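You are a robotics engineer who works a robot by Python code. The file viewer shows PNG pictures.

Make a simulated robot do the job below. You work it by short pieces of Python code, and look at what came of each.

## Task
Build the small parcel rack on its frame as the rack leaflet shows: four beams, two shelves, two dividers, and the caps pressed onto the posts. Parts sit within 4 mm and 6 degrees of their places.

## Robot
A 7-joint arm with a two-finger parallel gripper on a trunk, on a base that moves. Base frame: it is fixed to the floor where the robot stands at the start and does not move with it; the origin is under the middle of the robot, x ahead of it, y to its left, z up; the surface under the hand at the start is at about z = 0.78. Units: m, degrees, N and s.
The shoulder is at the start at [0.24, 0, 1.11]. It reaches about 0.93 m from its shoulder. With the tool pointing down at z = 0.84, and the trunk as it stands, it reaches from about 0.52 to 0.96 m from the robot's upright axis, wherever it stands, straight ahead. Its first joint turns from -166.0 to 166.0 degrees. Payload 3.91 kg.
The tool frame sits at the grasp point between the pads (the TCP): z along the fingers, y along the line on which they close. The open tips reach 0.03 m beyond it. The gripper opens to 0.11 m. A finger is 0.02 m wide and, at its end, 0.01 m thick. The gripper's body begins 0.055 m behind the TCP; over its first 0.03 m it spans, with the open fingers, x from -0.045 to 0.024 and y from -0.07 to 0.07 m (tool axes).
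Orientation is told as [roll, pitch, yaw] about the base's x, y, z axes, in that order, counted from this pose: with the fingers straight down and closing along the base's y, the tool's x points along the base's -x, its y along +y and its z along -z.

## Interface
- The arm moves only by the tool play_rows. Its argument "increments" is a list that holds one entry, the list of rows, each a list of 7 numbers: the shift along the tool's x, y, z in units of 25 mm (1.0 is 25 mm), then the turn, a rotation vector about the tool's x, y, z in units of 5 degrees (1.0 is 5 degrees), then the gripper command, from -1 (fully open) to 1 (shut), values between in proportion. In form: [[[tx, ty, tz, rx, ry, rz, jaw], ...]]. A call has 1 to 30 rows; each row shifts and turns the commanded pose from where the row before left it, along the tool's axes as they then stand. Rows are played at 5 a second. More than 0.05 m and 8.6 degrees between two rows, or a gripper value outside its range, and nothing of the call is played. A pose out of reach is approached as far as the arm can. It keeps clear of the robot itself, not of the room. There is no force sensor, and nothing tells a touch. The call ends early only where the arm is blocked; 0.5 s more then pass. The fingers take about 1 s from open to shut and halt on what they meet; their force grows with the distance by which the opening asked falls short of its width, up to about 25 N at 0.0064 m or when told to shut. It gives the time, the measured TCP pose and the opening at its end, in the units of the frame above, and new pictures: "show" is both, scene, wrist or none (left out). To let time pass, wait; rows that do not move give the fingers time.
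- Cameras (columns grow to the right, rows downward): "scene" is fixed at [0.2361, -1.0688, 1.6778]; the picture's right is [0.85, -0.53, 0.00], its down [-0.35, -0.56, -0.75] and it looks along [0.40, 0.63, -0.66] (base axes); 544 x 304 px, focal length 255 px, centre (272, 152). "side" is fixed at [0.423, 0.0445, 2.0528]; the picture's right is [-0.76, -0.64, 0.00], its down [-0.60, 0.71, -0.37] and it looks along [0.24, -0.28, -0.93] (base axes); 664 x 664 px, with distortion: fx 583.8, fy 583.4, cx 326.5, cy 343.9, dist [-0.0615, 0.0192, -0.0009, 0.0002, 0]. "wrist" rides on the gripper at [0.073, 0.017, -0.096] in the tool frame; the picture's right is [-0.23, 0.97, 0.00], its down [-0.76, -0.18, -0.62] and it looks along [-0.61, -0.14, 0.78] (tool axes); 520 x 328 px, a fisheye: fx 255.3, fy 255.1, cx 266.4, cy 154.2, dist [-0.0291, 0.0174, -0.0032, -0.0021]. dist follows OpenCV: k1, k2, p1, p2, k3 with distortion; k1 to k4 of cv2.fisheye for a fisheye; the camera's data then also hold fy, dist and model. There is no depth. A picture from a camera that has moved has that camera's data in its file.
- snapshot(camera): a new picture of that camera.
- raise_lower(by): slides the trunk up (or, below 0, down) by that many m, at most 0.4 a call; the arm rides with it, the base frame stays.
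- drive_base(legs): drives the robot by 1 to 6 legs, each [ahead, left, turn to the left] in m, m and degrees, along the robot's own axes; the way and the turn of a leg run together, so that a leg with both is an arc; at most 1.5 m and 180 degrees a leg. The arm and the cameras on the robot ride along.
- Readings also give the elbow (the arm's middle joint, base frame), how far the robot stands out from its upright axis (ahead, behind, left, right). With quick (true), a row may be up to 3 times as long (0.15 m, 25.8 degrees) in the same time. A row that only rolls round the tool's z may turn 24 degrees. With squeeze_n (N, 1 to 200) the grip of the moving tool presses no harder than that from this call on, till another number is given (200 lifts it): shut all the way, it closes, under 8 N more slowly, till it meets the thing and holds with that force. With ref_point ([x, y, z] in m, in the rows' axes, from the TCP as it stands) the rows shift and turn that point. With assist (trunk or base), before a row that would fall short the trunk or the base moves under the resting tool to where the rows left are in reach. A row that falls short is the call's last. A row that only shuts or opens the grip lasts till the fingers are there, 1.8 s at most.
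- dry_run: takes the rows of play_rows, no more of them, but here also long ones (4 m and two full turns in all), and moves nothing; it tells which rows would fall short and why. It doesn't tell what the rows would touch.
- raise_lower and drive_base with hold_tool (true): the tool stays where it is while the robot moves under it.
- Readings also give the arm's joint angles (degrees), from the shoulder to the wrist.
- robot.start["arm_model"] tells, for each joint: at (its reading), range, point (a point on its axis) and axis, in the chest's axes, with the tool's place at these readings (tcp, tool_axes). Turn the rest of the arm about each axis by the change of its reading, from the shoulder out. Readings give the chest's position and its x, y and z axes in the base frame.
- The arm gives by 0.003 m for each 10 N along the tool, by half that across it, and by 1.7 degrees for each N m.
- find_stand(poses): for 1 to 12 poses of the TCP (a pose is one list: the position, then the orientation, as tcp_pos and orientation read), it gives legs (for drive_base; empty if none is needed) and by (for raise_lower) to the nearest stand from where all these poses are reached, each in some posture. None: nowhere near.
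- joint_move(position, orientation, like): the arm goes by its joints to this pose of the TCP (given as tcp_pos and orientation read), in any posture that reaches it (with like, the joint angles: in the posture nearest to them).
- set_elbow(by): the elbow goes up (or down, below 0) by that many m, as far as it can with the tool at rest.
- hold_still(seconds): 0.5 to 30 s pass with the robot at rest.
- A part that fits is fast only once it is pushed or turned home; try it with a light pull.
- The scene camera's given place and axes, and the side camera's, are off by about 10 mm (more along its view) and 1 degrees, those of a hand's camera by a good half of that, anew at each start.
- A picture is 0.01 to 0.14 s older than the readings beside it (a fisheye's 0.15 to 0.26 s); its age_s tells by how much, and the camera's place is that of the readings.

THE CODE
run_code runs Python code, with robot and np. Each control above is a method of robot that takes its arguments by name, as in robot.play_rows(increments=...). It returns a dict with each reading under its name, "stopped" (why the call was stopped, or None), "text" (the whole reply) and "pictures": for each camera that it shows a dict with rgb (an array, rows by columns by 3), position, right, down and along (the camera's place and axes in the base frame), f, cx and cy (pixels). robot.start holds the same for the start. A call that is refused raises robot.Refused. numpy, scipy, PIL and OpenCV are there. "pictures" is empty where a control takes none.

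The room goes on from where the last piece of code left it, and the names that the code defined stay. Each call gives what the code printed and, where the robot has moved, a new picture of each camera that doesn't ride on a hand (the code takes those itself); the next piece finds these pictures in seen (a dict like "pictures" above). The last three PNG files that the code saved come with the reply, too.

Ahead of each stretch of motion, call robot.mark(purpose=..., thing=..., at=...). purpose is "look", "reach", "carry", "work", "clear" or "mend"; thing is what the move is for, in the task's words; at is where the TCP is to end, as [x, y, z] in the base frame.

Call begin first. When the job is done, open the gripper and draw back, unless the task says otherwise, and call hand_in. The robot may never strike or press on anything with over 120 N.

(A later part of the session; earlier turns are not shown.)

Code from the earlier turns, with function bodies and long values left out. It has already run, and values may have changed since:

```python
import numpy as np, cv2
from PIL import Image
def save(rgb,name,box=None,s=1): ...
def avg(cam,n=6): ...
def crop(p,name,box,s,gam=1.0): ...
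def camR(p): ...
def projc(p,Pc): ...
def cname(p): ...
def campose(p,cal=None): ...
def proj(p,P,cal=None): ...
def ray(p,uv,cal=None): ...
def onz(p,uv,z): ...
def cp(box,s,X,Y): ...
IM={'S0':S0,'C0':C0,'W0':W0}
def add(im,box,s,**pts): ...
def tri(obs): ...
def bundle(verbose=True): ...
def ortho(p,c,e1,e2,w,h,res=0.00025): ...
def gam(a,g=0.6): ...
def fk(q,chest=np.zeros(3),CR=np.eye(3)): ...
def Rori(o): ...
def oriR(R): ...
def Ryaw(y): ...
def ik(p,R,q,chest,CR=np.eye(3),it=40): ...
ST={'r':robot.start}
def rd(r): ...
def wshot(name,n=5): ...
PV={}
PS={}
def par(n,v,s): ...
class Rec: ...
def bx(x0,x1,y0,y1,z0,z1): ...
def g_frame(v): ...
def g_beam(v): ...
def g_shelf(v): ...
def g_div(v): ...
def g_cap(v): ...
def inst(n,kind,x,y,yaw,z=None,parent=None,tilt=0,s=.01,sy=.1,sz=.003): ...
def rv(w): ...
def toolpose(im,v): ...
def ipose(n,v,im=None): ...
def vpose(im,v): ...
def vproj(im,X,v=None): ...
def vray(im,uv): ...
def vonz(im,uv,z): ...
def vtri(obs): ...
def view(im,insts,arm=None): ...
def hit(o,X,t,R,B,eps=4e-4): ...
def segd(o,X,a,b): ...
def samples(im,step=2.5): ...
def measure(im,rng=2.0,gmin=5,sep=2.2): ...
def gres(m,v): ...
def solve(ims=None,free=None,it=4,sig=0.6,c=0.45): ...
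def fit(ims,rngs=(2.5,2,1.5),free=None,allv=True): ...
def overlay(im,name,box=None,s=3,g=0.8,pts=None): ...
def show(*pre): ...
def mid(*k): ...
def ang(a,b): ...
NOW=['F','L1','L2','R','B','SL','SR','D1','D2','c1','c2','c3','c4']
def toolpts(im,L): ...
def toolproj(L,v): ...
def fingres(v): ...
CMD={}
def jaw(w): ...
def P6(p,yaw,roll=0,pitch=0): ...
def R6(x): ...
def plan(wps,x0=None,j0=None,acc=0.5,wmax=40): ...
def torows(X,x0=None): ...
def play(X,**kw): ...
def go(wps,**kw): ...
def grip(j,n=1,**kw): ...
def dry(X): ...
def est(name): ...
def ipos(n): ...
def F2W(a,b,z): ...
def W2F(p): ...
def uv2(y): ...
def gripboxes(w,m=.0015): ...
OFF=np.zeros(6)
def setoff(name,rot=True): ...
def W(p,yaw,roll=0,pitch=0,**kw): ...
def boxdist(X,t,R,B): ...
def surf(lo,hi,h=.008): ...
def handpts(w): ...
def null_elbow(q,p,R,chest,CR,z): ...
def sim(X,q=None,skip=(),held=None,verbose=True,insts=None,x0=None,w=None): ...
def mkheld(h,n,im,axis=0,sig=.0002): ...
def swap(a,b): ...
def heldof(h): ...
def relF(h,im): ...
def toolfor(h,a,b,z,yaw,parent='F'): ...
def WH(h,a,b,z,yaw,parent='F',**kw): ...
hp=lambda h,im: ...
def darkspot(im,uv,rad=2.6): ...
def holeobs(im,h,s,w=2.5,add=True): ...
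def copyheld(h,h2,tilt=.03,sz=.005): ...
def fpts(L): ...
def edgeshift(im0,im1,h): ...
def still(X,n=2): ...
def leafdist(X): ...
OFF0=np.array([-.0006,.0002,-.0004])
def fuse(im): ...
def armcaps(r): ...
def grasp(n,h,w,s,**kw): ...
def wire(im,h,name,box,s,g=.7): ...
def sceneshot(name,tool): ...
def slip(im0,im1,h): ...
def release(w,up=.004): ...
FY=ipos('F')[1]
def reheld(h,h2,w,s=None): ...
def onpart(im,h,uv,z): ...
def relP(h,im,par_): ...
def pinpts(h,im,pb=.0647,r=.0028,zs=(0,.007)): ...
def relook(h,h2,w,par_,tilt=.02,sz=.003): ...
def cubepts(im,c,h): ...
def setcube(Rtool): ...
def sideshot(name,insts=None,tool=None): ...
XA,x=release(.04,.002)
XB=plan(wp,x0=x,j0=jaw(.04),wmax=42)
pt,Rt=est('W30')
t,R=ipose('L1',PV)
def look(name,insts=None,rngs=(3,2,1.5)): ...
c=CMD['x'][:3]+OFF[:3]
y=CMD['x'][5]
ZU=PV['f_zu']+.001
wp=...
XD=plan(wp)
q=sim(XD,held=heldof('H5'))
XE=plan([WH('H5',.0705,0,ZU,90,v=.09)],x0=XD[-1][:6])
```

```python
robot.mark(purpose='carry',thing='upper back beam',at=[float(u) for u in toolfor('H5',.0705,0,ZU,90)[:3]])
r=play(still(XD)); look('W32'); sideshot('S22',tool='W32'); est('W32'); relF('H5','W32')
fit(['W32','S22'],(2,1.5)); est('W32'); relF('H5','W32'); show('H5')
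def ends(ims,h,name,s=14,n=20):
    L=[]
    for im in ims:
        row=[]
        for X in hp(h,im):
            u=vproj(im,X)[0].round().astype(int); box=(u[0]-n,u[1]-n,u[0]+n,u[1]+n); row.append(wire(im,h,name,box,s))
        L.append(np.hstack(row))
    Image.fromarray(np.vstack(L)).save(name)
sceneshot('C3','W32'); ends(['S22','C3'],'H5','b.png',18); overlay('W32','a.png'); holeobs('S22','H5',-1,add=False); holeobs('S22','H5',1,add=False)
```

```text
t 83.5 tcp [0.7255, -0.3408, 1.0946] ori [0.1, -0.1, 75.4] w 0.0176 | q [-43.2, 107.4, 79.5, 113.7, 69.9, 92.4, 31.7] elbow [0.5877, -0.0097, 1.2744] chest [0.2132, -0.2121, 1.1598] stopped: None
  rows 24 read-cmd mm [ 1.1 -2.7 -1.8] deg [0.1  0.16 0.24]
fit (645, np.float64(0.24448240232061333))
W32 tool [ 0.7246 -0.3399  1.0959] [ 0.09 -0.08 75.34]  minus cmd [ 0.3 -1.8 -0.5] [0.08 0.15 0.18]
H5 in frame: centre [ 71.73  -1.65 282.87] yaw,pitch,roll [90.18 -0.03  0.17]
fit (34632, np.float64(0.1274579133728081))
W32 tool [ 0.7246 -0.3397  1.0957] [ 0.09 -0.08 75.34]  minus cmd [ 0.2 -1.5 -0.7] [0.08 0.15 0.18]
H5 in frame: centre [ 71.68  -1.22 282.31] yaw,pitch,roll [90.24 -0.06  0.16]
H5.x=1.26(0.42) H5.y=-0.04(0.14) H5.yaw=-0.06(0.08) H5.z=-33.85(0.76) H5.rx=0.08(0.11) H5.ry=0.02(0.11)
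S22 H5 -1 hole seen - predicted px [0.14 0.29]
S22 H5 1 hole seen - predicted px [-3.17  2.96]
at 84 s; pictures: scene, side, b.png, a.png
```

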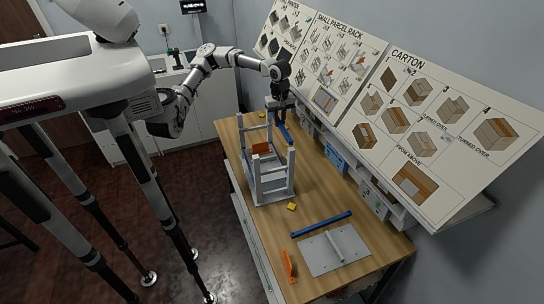

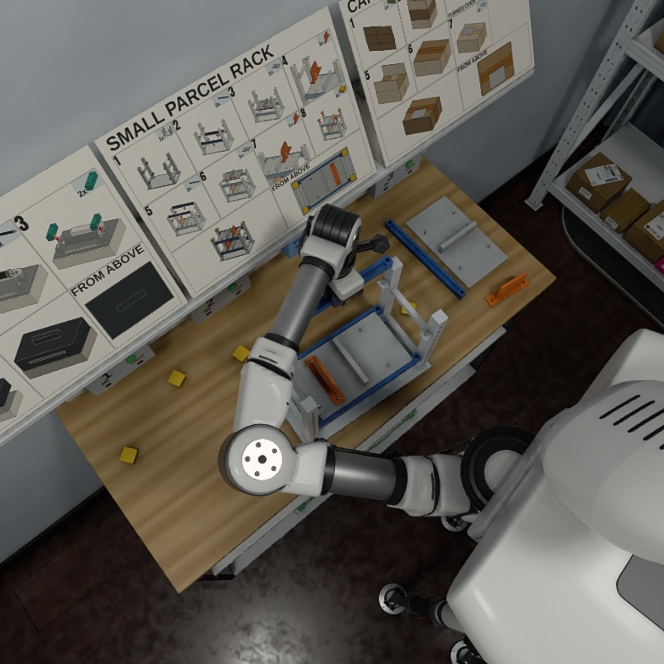

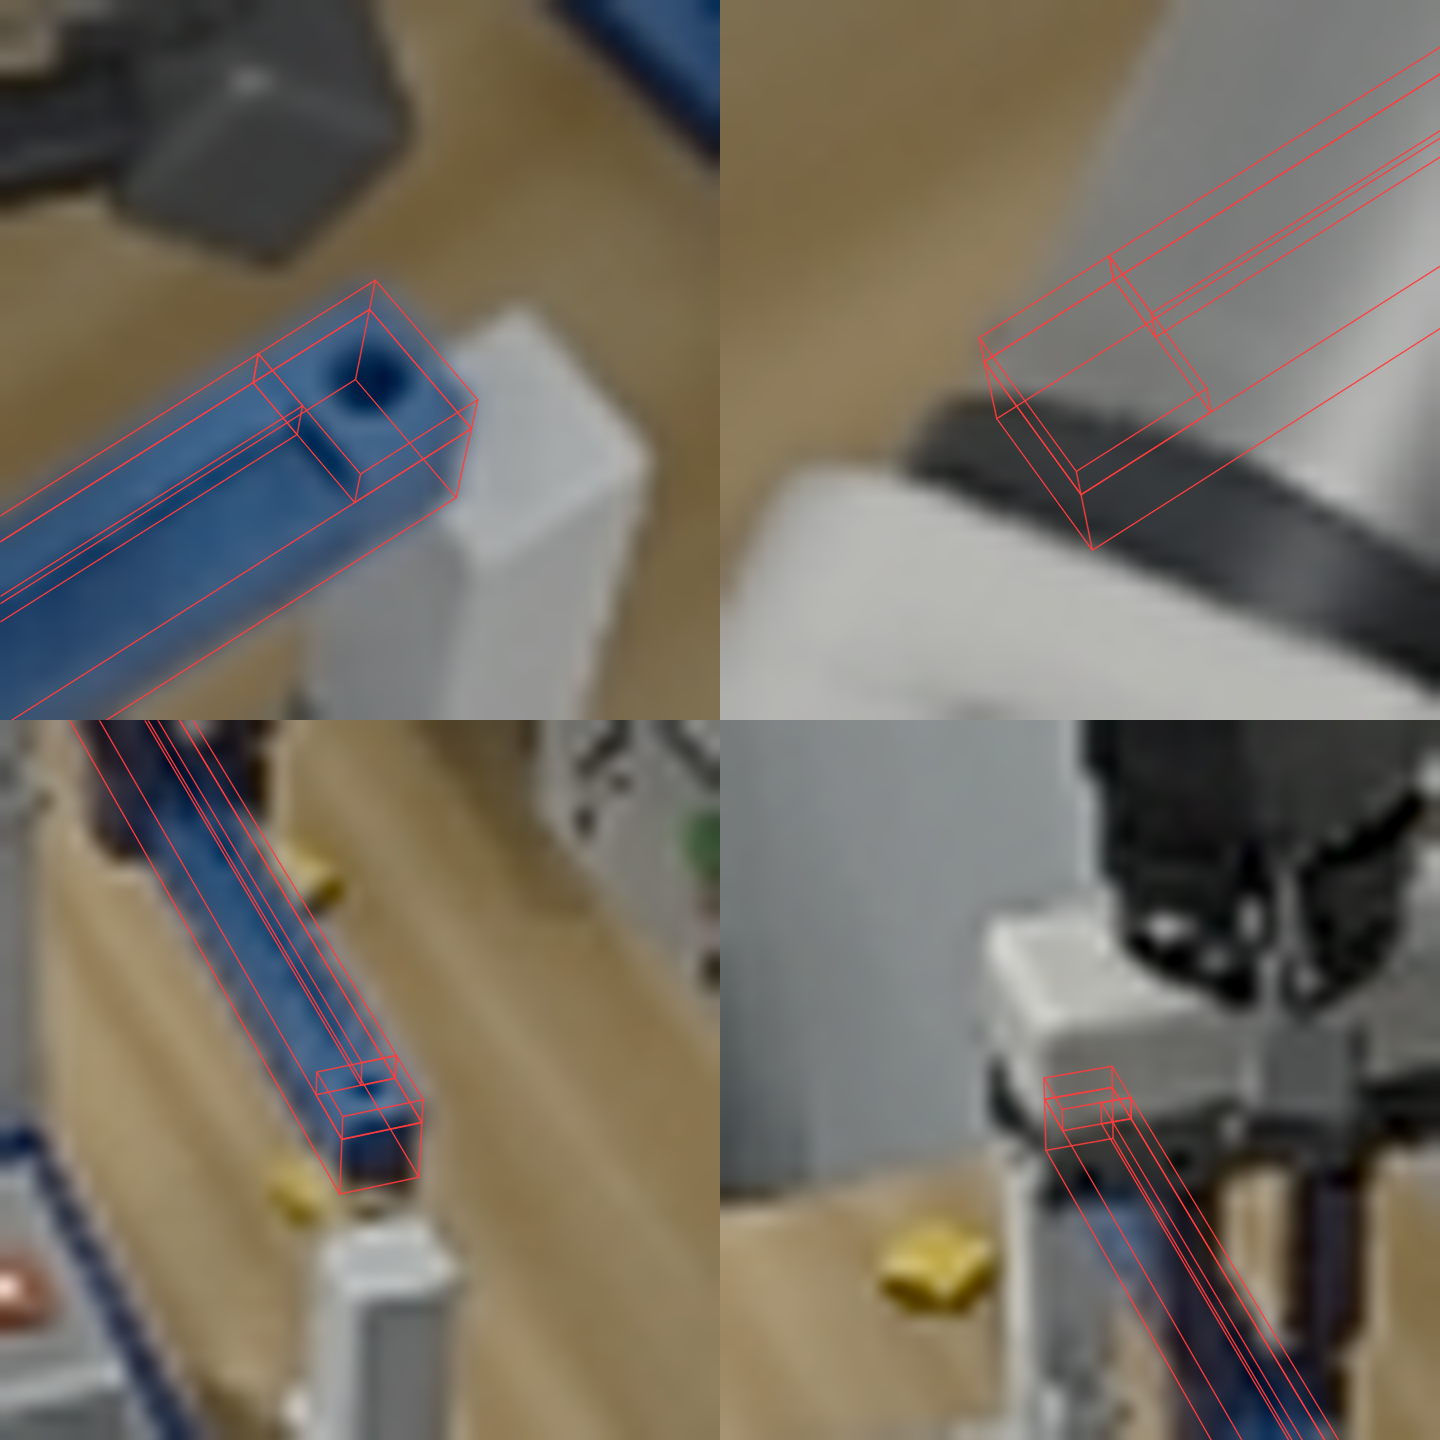

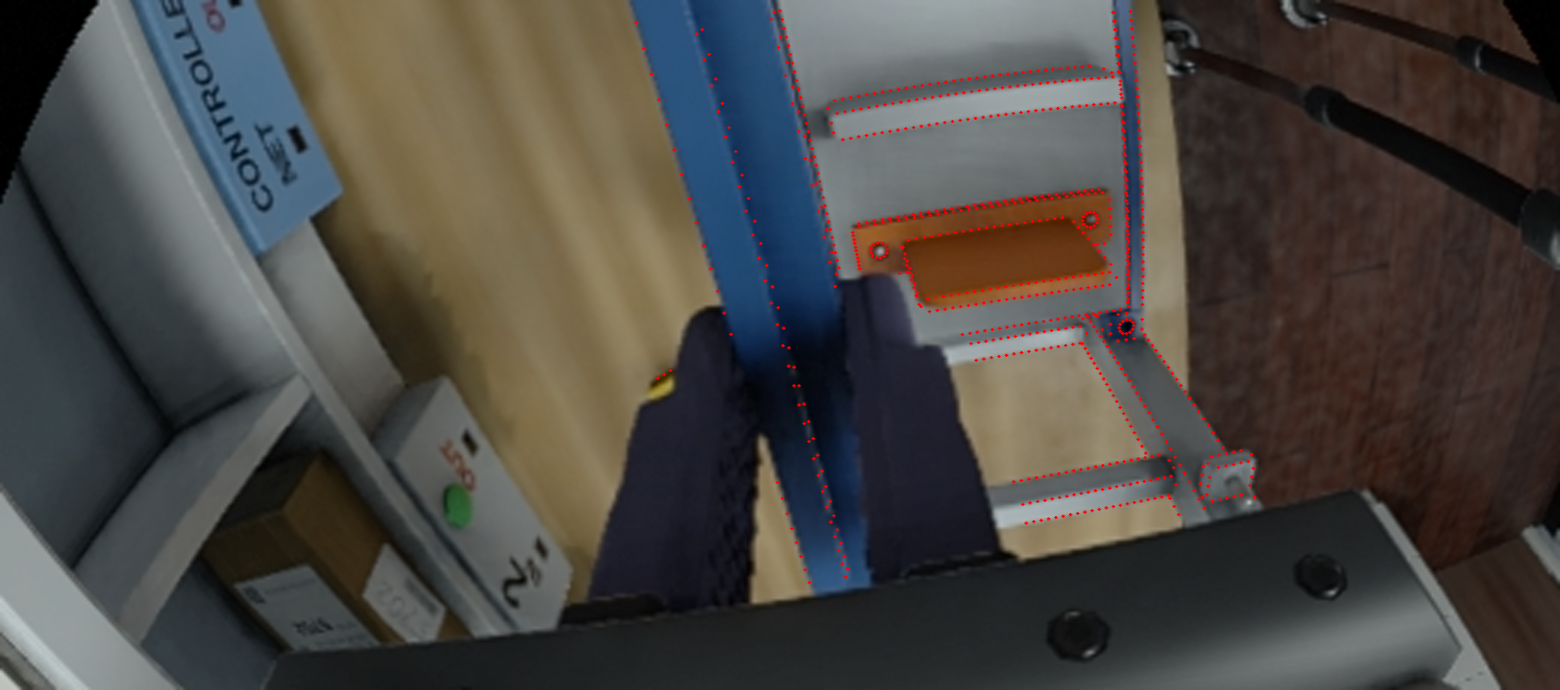

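```python
OFF[:]=[.0001,-.0010,-.0006,0.05,-.05,.15]
X=plan([WH('H5',.0705,0,.278,90,v=.02,r=.002),WH('H5',.0705,0,.262,90,v=.04,r=.004),WH('H5',.0705,0,.2315,90,v=.05)])
r=play(still(X)); look('W33'); sideshot('S23',tool='W33'); fit(['W33','S23'],(1.5,)); est('W33'); relF('H5','W33'); holeobs('S23','H5',-1,add=False); slip('W32','W33','H5')
ends(['S23'],'H5','b.png',18); overlay('W33','a.png');
```

```text
t 85.4 tcp [0.7244, -0.3377, 1.0442] ori [0.1, -0.2, 74.7] w 0.0176 | q [-43.5, 104.0, 84.7, 116.5, 75.1, 88.6, 31.3] elbow [0.5942, -0.0027, 1.2509] chest [0.2132, -0.2121, 1.1598] stopped: None
  rows 9 read-cmd mm [ 0.9 -0.6 -1.3] deg [ 0.28  0.16 -0.25]
fit (526, np.float64(0.2346772406093285))
fit (35997, np.float64(0.12769731742959622))
W33 tool [ 0.724  -0.3369  1.0451] [ 0.14 -0.15 74.78]  minus cmd [ 0.5  0.2 -0.4] [ 0.24  0.22 -0.17]
H5 in frame: centre [ 70.39   1.37 231.64] yaw,pitch,roll [89.72 -0.13  0.2 ]
S23 H5 -1 hole seen - predicted px [0.19 0.07]
edge shift px, far to near [ 0.  -0.1 -0.8  0.   0.   0.   0. ]
edge shift px, far to near [-0.6  0.9  0.4 -1.2 -2.2 -3.3 -2.6]
at 85 s; pictures: scene, side, b.png, a.png
```

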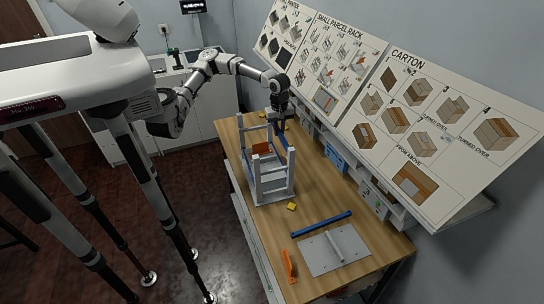

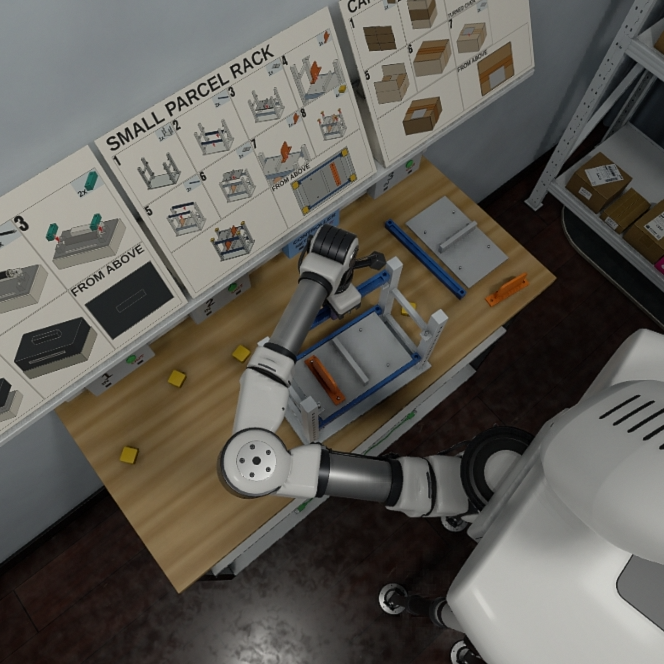

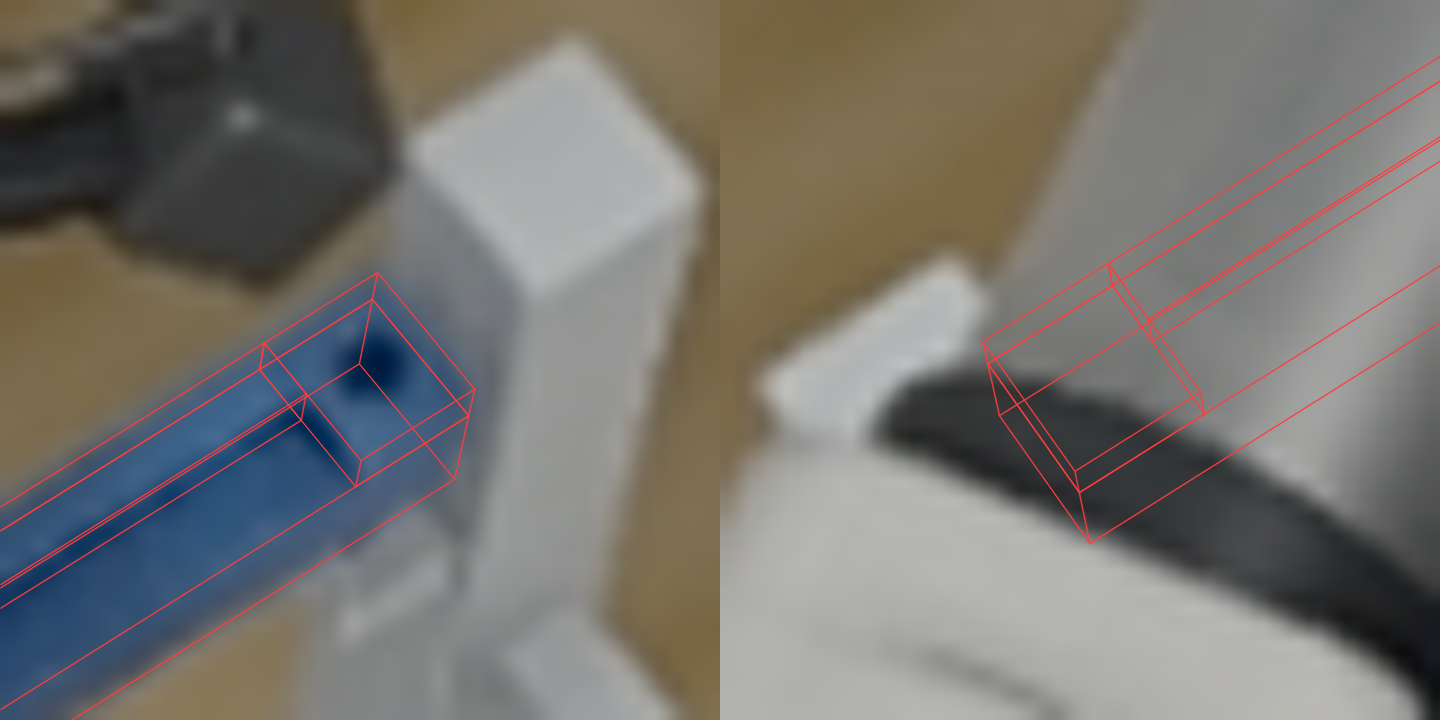

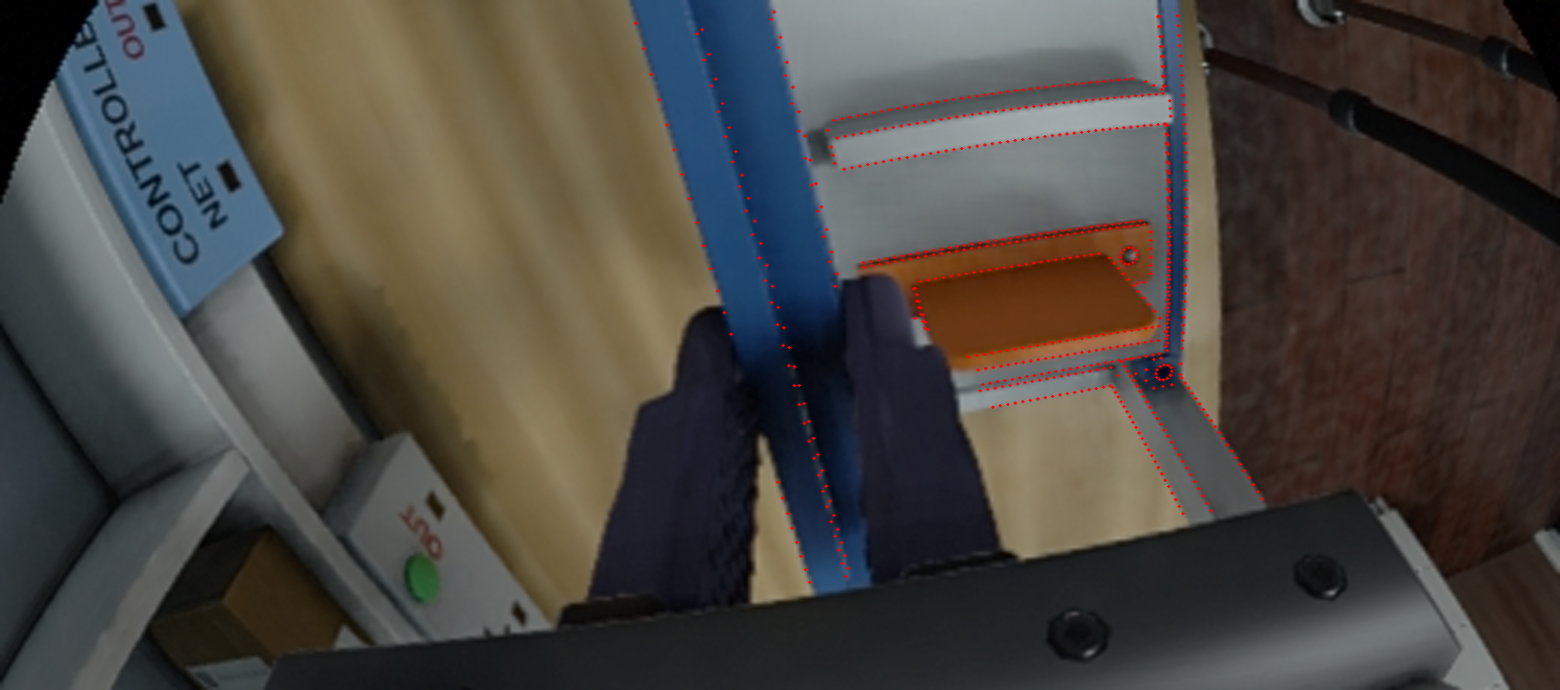

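```python
OFF[:]=[.0003,-.0002,-.0004,0.1,-.08,0]
X=plan([WH('H5',.0705,0,.228,90,v=.012,r=.001),WH('H5',.0705,0,ZU-.0025,90,v=.02)])
r=play(still(X))
def presslook(w,h,par_='F'):
    p=wshot(w); p['cmd']=CMD['x'].copy(); fuse(w); view(w,[k for k in NOW if k!=h])
    for i in range(3): PS[w+'.t%d'%i]=.0015
    fit([w],(3,2,1.5),free=lambda k:k.startswith(w+'.'),allv=False); view(w,NOW); est(w); return relP(h,w,par_)
presslook('W34','H5'); slip('W33','W34','H5'); sideshot('S24',tool='W34'); holeobs('S24','H5',-1,add=False); ends(['S24'],'H5','b.png',18); overlay('W34','a.png');
```

```text
t 87.3 tcp [0.7236, -0.3371, 1.0261] ori [-0.1, 0.0, 75.0] w 0.0176 | q [-43.3, 102.8, 86.7, 117.2, 77.1, 87.1, 30.8] elbow [0.5932, 0.0008, 1.2403] chest [0.2127, -0.2119, 1.16] stopped: None
  rows 9 read-cmd mm [0.2 0.9 1.9] deg [ 0.07  0.04 -0.05]
fit (467, np.float64(0.23883611005727964))
W34 tool [ 0.7242 -0.3375  1.0272] [-0.14  0.02 74.93]  minus cmd [0.8 0.4 3. ] [ 0.04  0.01 -0.13]
H5 in F : centre [ 70.89   0.73 213.67] yaw,pitch,roll [89.87  0.04 -0.08]
edge shift px, far to near [ 0.1  0.1  0.4  0.  -0.1 -0.2 -0.2]
edge shift px, far to near [ 0.  -1.1  0.2 -0.2 -0.5  0.  -0.3]
S24 H5 -1 hole seen - predicted px [0.06 0.11]
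at 87 s; pictures: scene, side, b.png, a.png
```

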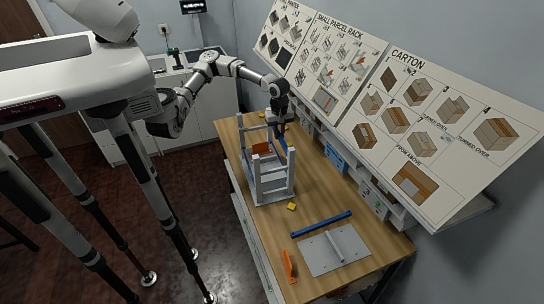

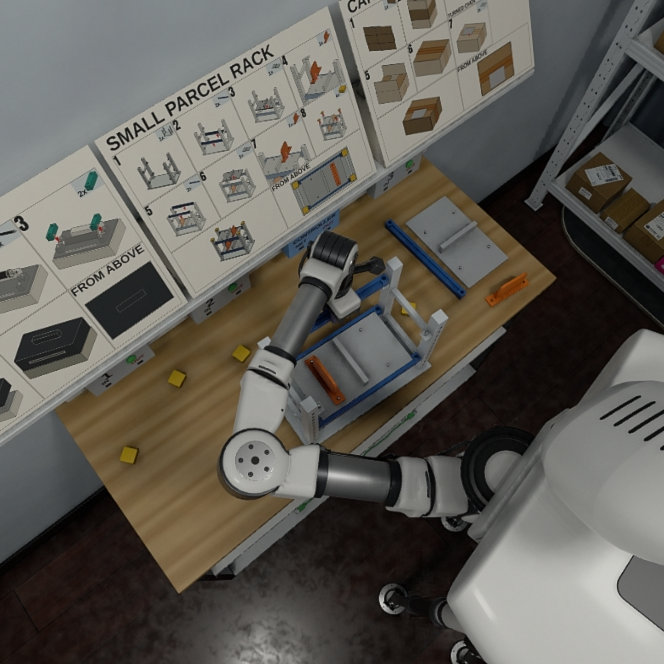

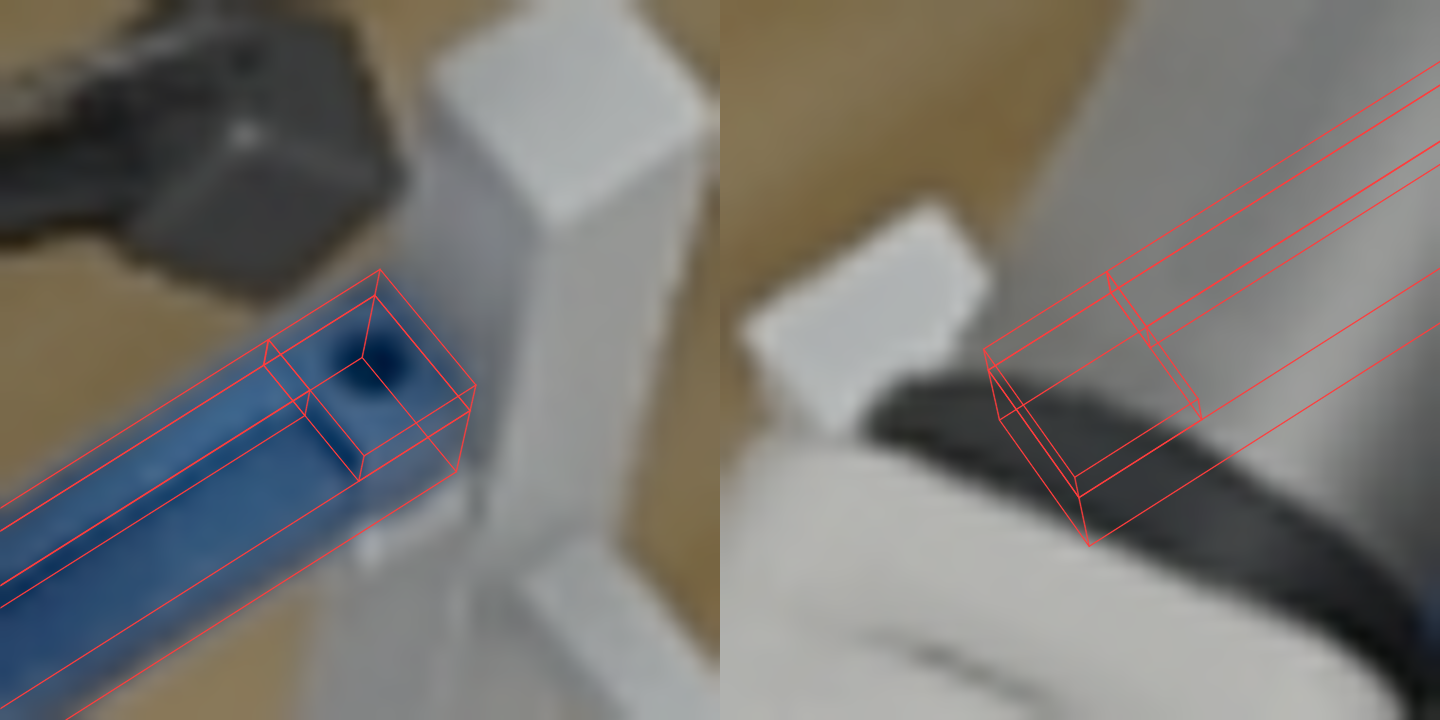

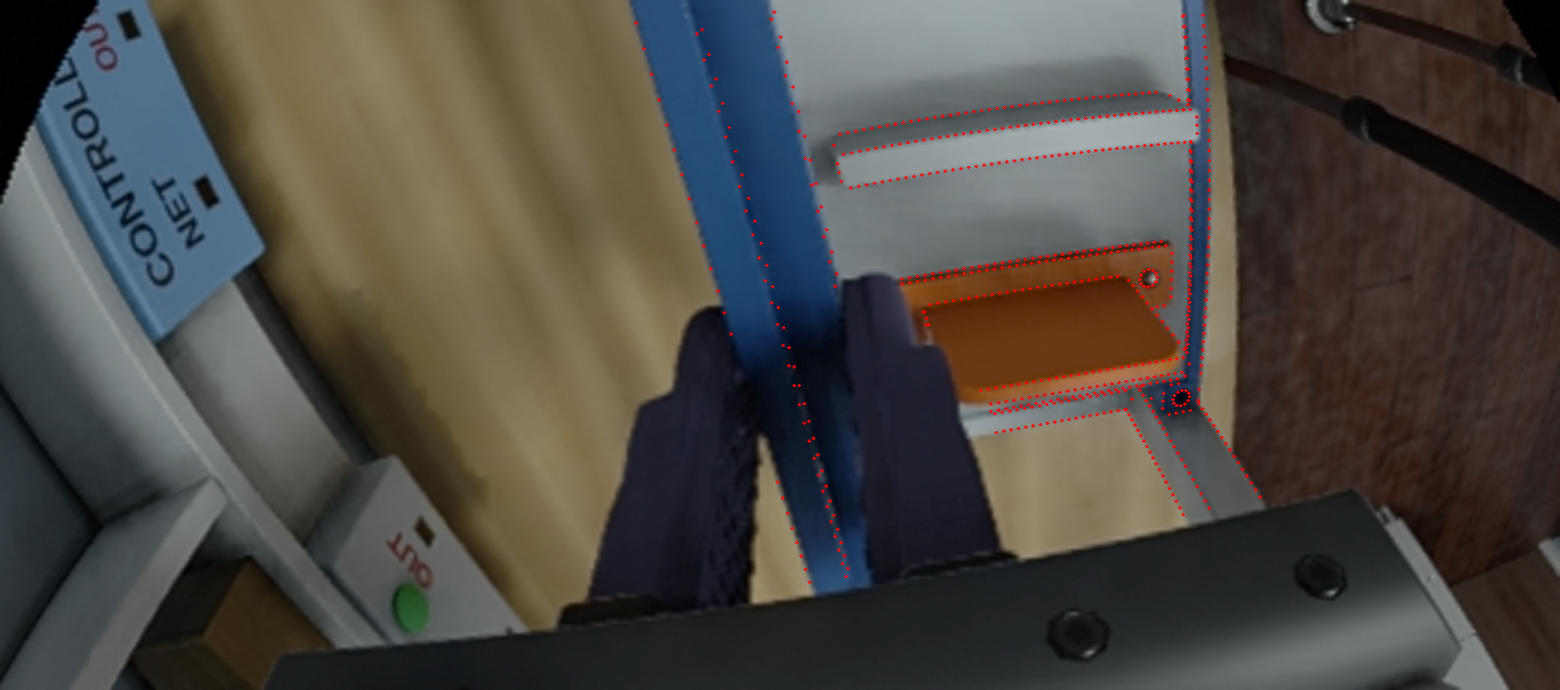

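```python
inst('UB','beam',.0706,0.0003,90,z=.213,parent='F',tilt=.003,s=.001,sy=.004,sz=.0015); swap('H5','UB')
OFF[:]=[*OFF0,0,0,0]; XA,x=release(.045,.003)
c,y=ipos('R'); y+=180; ax=uv2(y); print(c,y)
wp=[W(F2W(.066,0,.335),FY+90,v=.18,r=.03),W(F2W(.02,-.30,.335),FY+100,v=.24,r=.06),W(c+ax*.055+[0,0,.15],y-25,v=.2,r=.04),W(c+[0,0,.075],y,v=.15,r=.015),W(c+[0,0,.0335],y,v=.08)]
XB=plan(wp,x0=x,j0=jaw(.045),wmax=42); q=sim(np.vstack([XA[1:],XB])); dry(np.vstack([XA,XB]))
wp=[W(c+[0,0,.06],y,v=.1,r=.015),W(c+ax*.075+[0,0,.16],y-8,v=.2,r=.04),W(F2W(-.005,-.33,.345),y-35,v=.22,r=.05),W(F2W(-.065,-.08,.345),FY+95,v=.22,r=.03),W(F2W(-.07,0,.34),FY+90,v=.15,r=.012),W(F2W(-.07,0,.317),FY+90,v=.06)]
XD=plan(wp,x0=XB[-1][:6],j0=1); sim(XD,q,skip=['R'],held=('beam',np.array([0,0,-.0335]),rv([0,0,np.pi])),x0=XB[-1][:6])
```

```text
[ 0.7048 -0.6782  0.7796] 170.32200911623661
sim rows 24 ik err 0.0000 q end [ 15.76  89.75 112.51  71.68  82.79  68.62 -76.84   1.15] min [-43.7  89.8  77.7  71.7  66.5  68.6 -77.2   1.1] max [ 15.8 110.5 112.5 117.4  82.8  92.7  31.7   1.3]
  near: fore-F -8@23, fing-SR 1@23, fing-UB 12@1, fing-R 14@22, fing-F 31@7, fore-UB 38@23
dry: every row is in reach
sim rows 21 ik err 0.0000 q end [-47.97  87.45  60.87 138.31  69.03 110.91  11.05   1.16] min [-48.   87.5  58.2  72.3  65.   69.3 -80.6   1.2] max [ 15.5 110.5 112.  138.3  82.4 111.5  11.1   1.3]
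  near: fore-F -5@0, held-F 10@20, fing-SR 15@0, held-SR 20@0
at 87 s; pictures: scene, side
```

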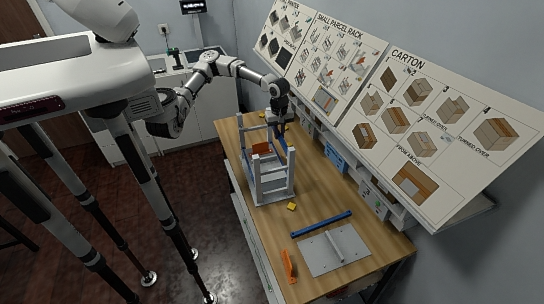

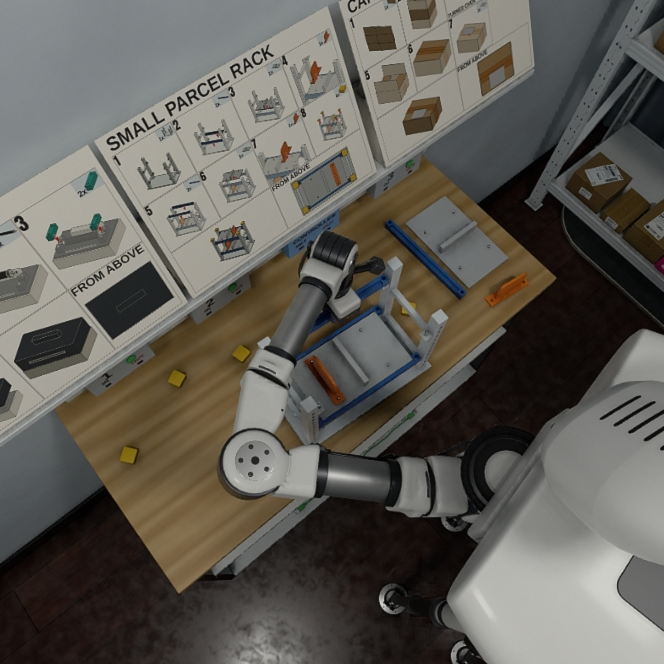

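```python
wp=[W(F2W(.066,0,.335),FY+90,v=.18,r=.03),W(F2W(.02,-.30,.335),FY+110,v=.24,r=.06),W(c+ax*.045+[0,0,.175],y-18,v=.2,r=.04,j=jaw(.036)),W(c+[0,0,.105],y,v=.13,j=jaw(.032))]
XB=plan(wp,x0=x,j0=jaw(.045),wmax=42); q=sim(np.vstack([XA[1:],XB]))
XC=plan([W(c+[0,0,.034],y,v=.08)],x0=XB[-1][:6],j0=jaw(.032))
r=ST['r'];chest=np.array(r['chest position']); CR=np.array(r['chest axes']).T
q2=null_elbow(q,XB[-1][:3],R6(XB[-1]),chest,CR,1.3); print(q2.round(0),fk(q2,chest,CR)[2][3]); sim(XC,q2,x0=XB[-1][:6])
```

```text
sim rows 21 ik err 0.0000 q end [ 13.76  95.62 108.48  75.44  79.52  73.72 -77.49   1.18] min [-43.8  95.6  77.8  75.4  66.5  73.7 -77.5   1.2] max [ 13.8 110.5 108.5 117.4  79.5  92.6  31.5   1.3]
  near: fing-UB 12@1, wrist-leaf 29@19, fing-F 31@6, cam-leaf 35@15, fore-leaf 35@19
[ 22. 109. 131.  75.  56.  59. -71.] [ 0.6238 -0.3688  1.2585]
sim rows 6 ik err 0.0000 q end [ 24.11 102.41 134.51  71.73  58.94  54.38 -71.23   1.21] min [ 22.1 102.4 131.5  71.7  56.3  54.4 -71.3   1.2] max [ 24.1 108.8 134.5  75.2  58.9  58.4 -71.    1.3]
  near: fing-R 7@4, fing-SR 7@5, wrist-leaf 32@0, fore-F 33@5, fore-leaf 38@0
at 87 s; pictures: none, as the robot has not moved
```

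```python
robot.mark(purpose='clear',thing='upper back beam',at=[float(u) for u in x[:3]])
play(XA)
robot.mark(purpose='reach',thing='fourth beam',at=[float(u) for u in c+[0,0,.034]])
r=play(XB)
r=rd(robot.set_elbow(by=float(np.clip(1.26-r['elbow'][2],.02,.12))))
look('W35'); pt,Rt=est('W35'); t,R=ipose('R',PV); print('tool in beam',(pt-t)@R*1000); sideshot('S25'); overlay('W35','a.png'); overlay('S25','b.png',(240,200,520,460),4.5);
XC=plan([W(c+[0,0,.034],y,v=.08)]); sim(XC);
```

```text
t 88.2 tcp [0.7251, -0.3374, 1.0259] ori [-0.1, 0.0, 75.0] w 0.0443 | q [-43.3, 102.8, 86.6, 117.1, 77.1, 87.1, 30.8] elbow [0.5961, -0.0033, 1.24] chest [0.2132, -0.2121, 1.1598] stopped: None
  rows 2 read-cmd mm [ 1.7  0.6 -1.3] deg [ 0.07  0.04 -0.05]
t 93.6 tcp [0.7063, -0.6781, 0.8822] ori [0.0, 0.1, 170.2] w 0.0321 | q [13.7, 95.9, 108.9, 75.7, 79.3, 73.3, -77.4] elbow [0.6545, -0.3361, 1.1843] chest [0.2132, -0.2121, 1.1597] stopped: None
  rows 20 read-cmd mm [ 0.9  0.3 -2.8] deg [-0.02 -0.1  -0.12]
t 94.7 tcp [0.7059, -0.6783, 0.8827] ori [0.0, 0.2, 170.2] w 0.0326 | q [21.9, 109.7, 131.5, 75.7, 55.9, 58.5, -70.8] elbow [0.6256, -0.3667, 1.255] chest [0.213, -0.2122, 1.1597] stopped: None
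fit (636, np.float64(0.21579715865565868))
W35 tool [ 0.7059 -0.677   0.883 ] [  0.1    0.14 170.22]  minus cmd [ 0.4  1.4 -2. ] [-0.13 -0.12 -0.1 ]
tool in beam [  0.8293   1.3266 103.4047]
sim rows 6 ik err 0.0000 q end [ 24.16 102.63 134.73  71.88  58.69  54.22 -71.2    1.21] min [ 22.2 102.6 131.8  71.9  56.   54.2 -71.2   1.2] max [ 24.2 109.  134.7  75.3  58.7  58.2 -70.9   1.3]
  near: fing-R 7@4, fing-SR 7@5, wrist-leaf 32@0, fore-F 33@5, fore-leaf 38@0
at 95 s; pictures: scene, side, a.png, b.png
```

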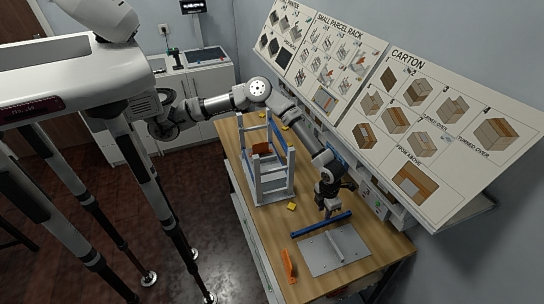

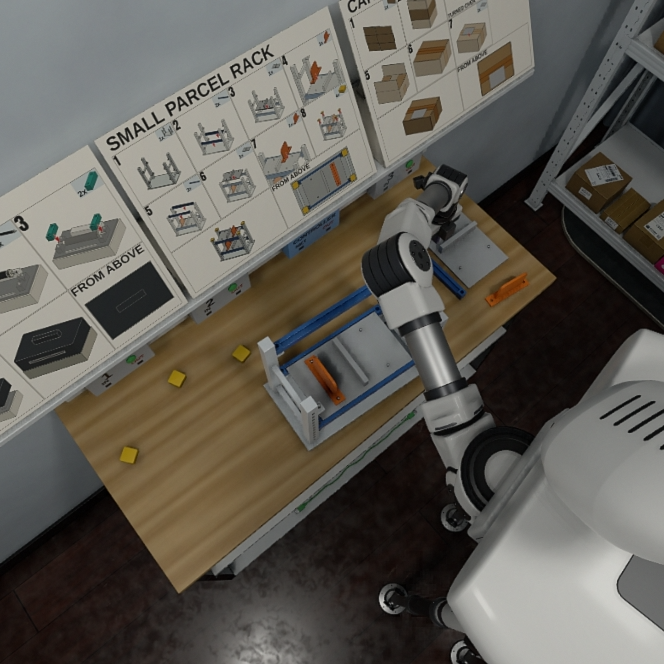

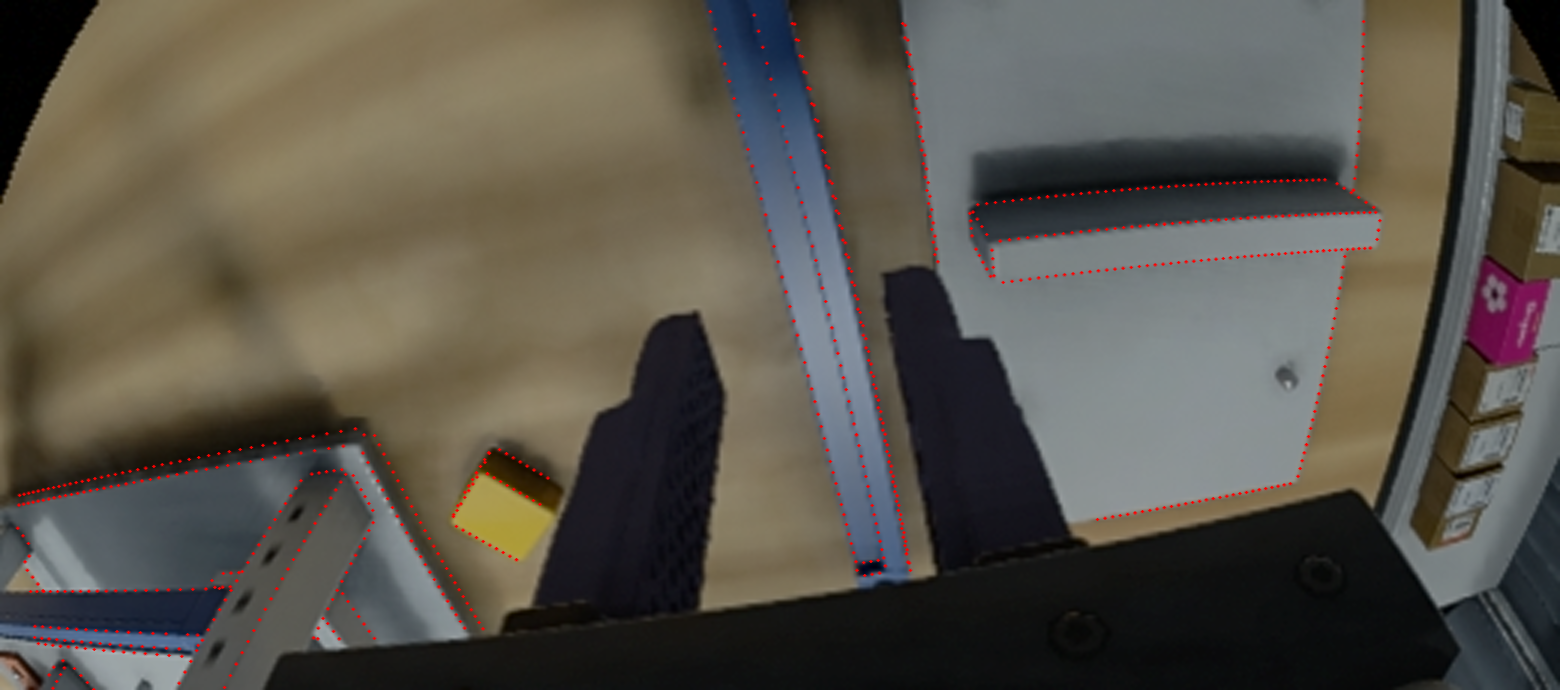

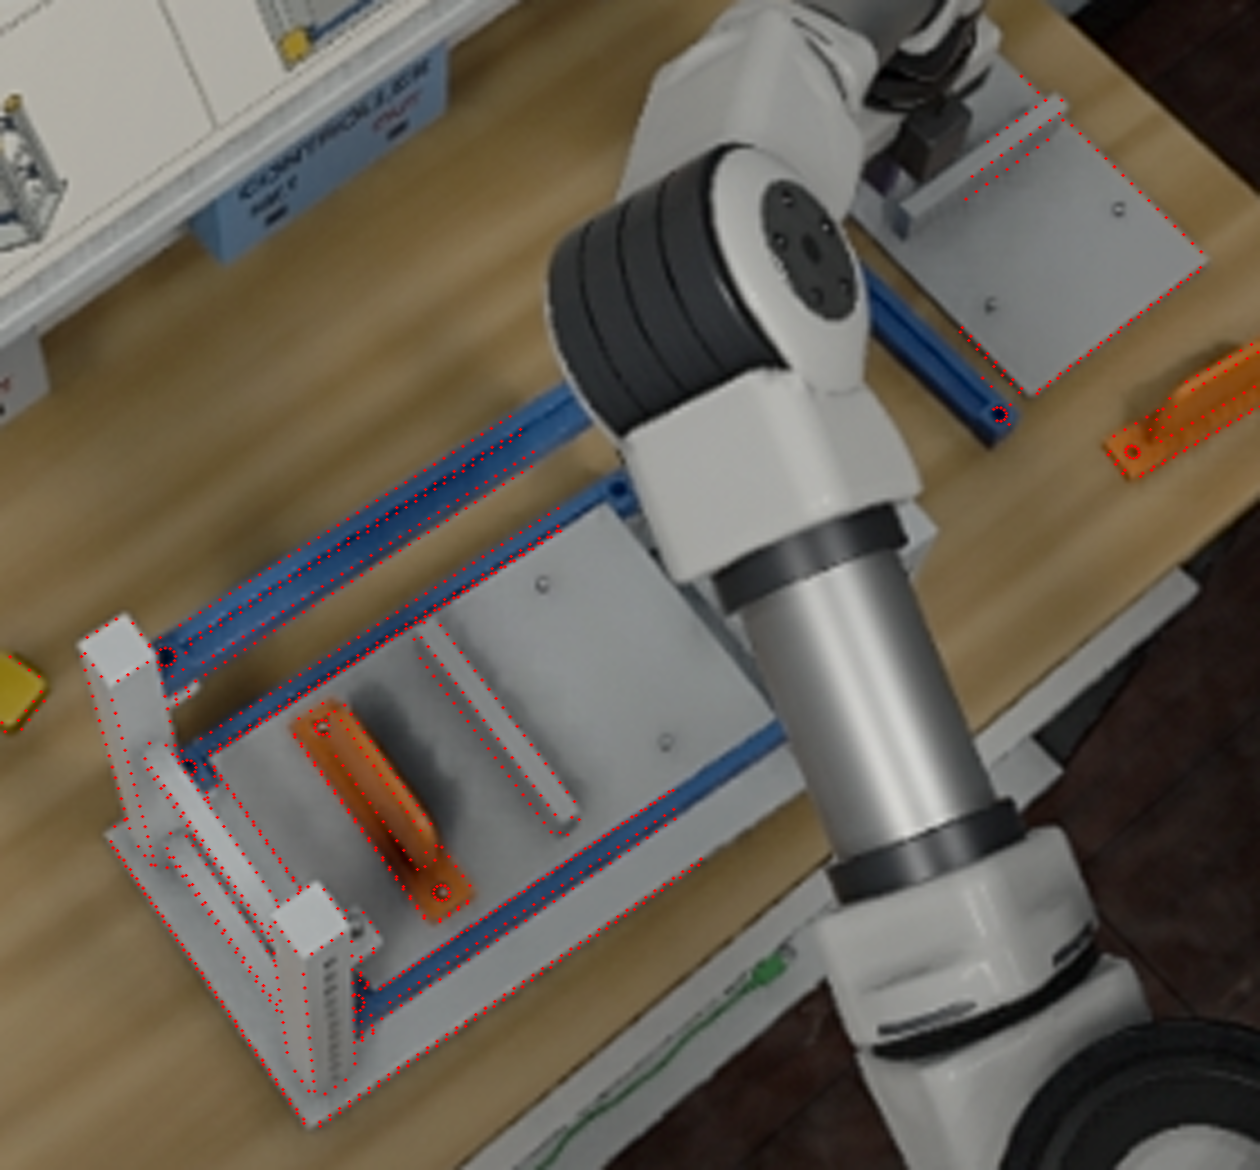

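```python
OFF[:]=[0,.0008,-.001,0,0,0]
XC=plan([W(c+[0,0,.0335],y,v=.08)])
r=play(still(XC)); look('W36'); pt,Rt=est('W36'); t,R=ipose('R',PV); d=(pt-t)@R; print('tool in beam',d*1000); sideshot('S26'); 
holeobs('S26','R',-1,add=False); overlay('W36','a.png');
```

```text
t 96.4 tcp [0.7042, -0.6776, 0.8148] ori [0.0, 0.2, 170.1] w 0.0326 | q [21.3, 99.9, 128.7, 72.2, 65.6, 57.7, -73.4] elbow [0.6358, -0.3707, 1.1988] chest [0.2138, -0.2117, 1.1593] stopped: None
  rows 8 read-cmd mm [-0.6  1.4  0.7] deg [-0.03 -0.2  -0.22]
fit (393, np.float64(0.31369068929829486))
W36 tool [ 0.7054 -0.6776  0.8134] [ -0.09   0.11 170.14]  minus cmd [ 0.6  1.4 -0.6] [ 0.06 -0.13 -0.18]
tool in beam [ 0.4768  0.7166 33.8751]
S26 R -1 hole seen - predicted px [ 0.1  -0.03]
at 96 s; pictures: scene, side, a.png
```

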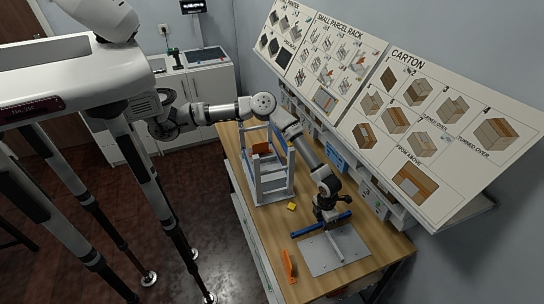

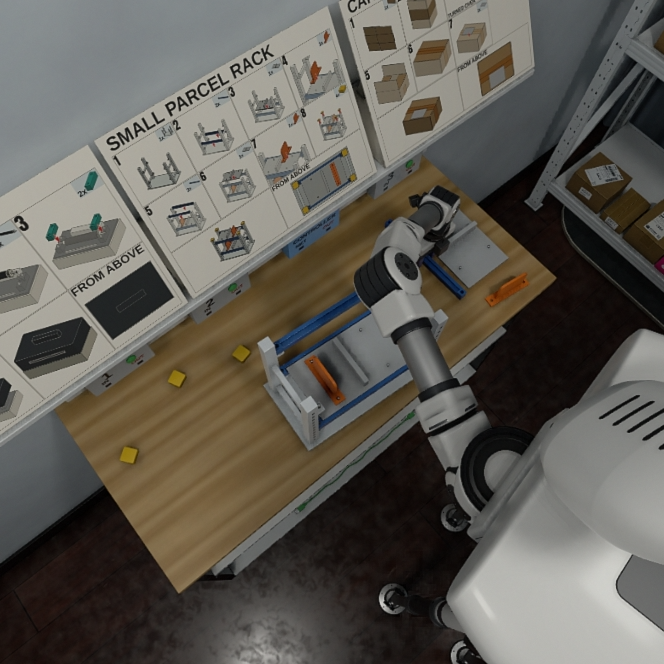

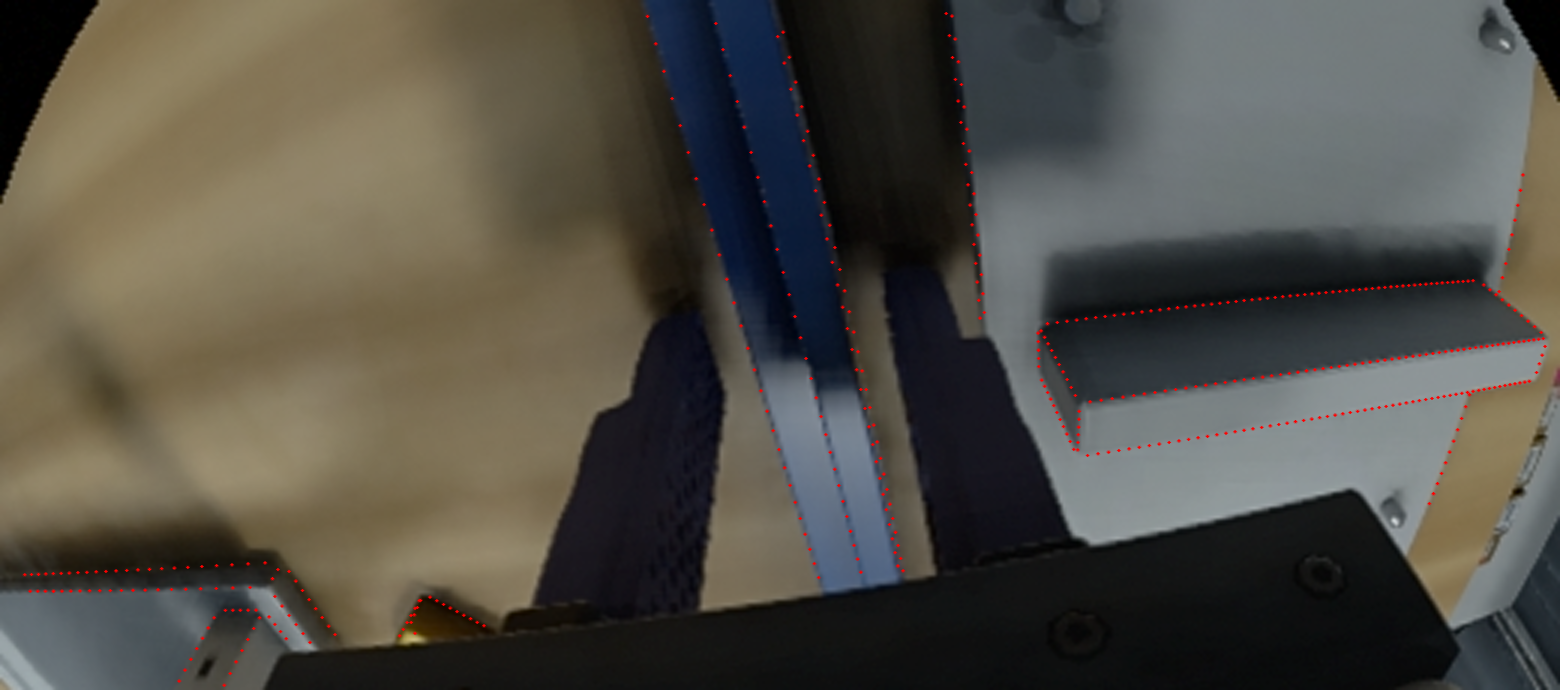

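```python
grasp('R','H6','W37','S27')
OFF[:]=[*OFF0,0,0,0]; ZU=.213
wp=[W(c+[0,0,.06],y,v=.1,r=.015),W(c+ax*.075+[0,0,.16],y-8,v=.2,r=.04),W(F2W(-.005,-.33,.345),y-35,v=.22,r=.05),W(F2W(-.065,-.08,.345),FY+95,v=.22,r=.03),WH('H6',-.07,0,.307,-90,v=.15,r=.012),WH('H6',-.07,0,.283,-90,v=.05)]
XD=plan(wp); q=sim(XD,held=heldof('H6')); dry(XD)
XE=plan([WH('H6',-.07,0,ZU,-90,v=.09)],x0=XD[-1][:6]); sim(XE,q,held=heldof('H6'),x0=XD[-1][:6]);
```

```text
t 97.2 tcp [0.7042, -0.6776, 0.8149] ori [0.0, 0.2, 170.1] w 0.0174 | q [21.3, 99.9, 128.7, 72.2, 65.6, 57.7, -73.5] elbow [0.6358, -0.3707, 1.1988] chest [0.2138, -0.2118, 1.1593] stopped: None
  rows 1 read-cmd mm [-0.6  1.4  0.8] deg [-0.03 -0.2  -0.22]
fit (322, np.float64(0.278430636056348))
fit (38646, np.float64(0.1302466402643948))
H6.x=0.39(0.27) H6.y=-0.35(0.12) H6.yaw=-179.89(0.11) H6.z=-34.40(0.65) H6.rx=-0.02(0.10) H6.ry=0.13(0.11)
W37 tool [ 0.7049 -0.6781  0.8141] [ -0.01   0.14 170.11]  minus cmd [0.1 0.9 0.1] [-0.02 -0.14 -0.22]
sim rows 21 ik err 0.0000 q end [-47.76  87.26  60.42 138.47  68.77 111.13  10.68   1.16] min [-47.8  87.3  58.   72.6  63.7  58.4 -77.9   1.2] max [ 21.2 110.5 128.2 138.5  70.3 111.8  10.7   1.3]
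  near: held-F 9@20, fing-SR 15@0, held-SR 20@0, fore-F 26@0
dry: every row is in reach
sim rows 5 ik err 0.0000 q end [-50.6   80.85  71.58 142.74  80.77 108.26  12.55   1.11] min [-50.6  80.9  61.7 139.2  70.2 108.3  10.9   1.1] max [-48.1  86.4  71.6 142.7  80.8 110.8  12.5   1.2]
  near: held-F 1@4
at 97 s; pictures: scene, side
```

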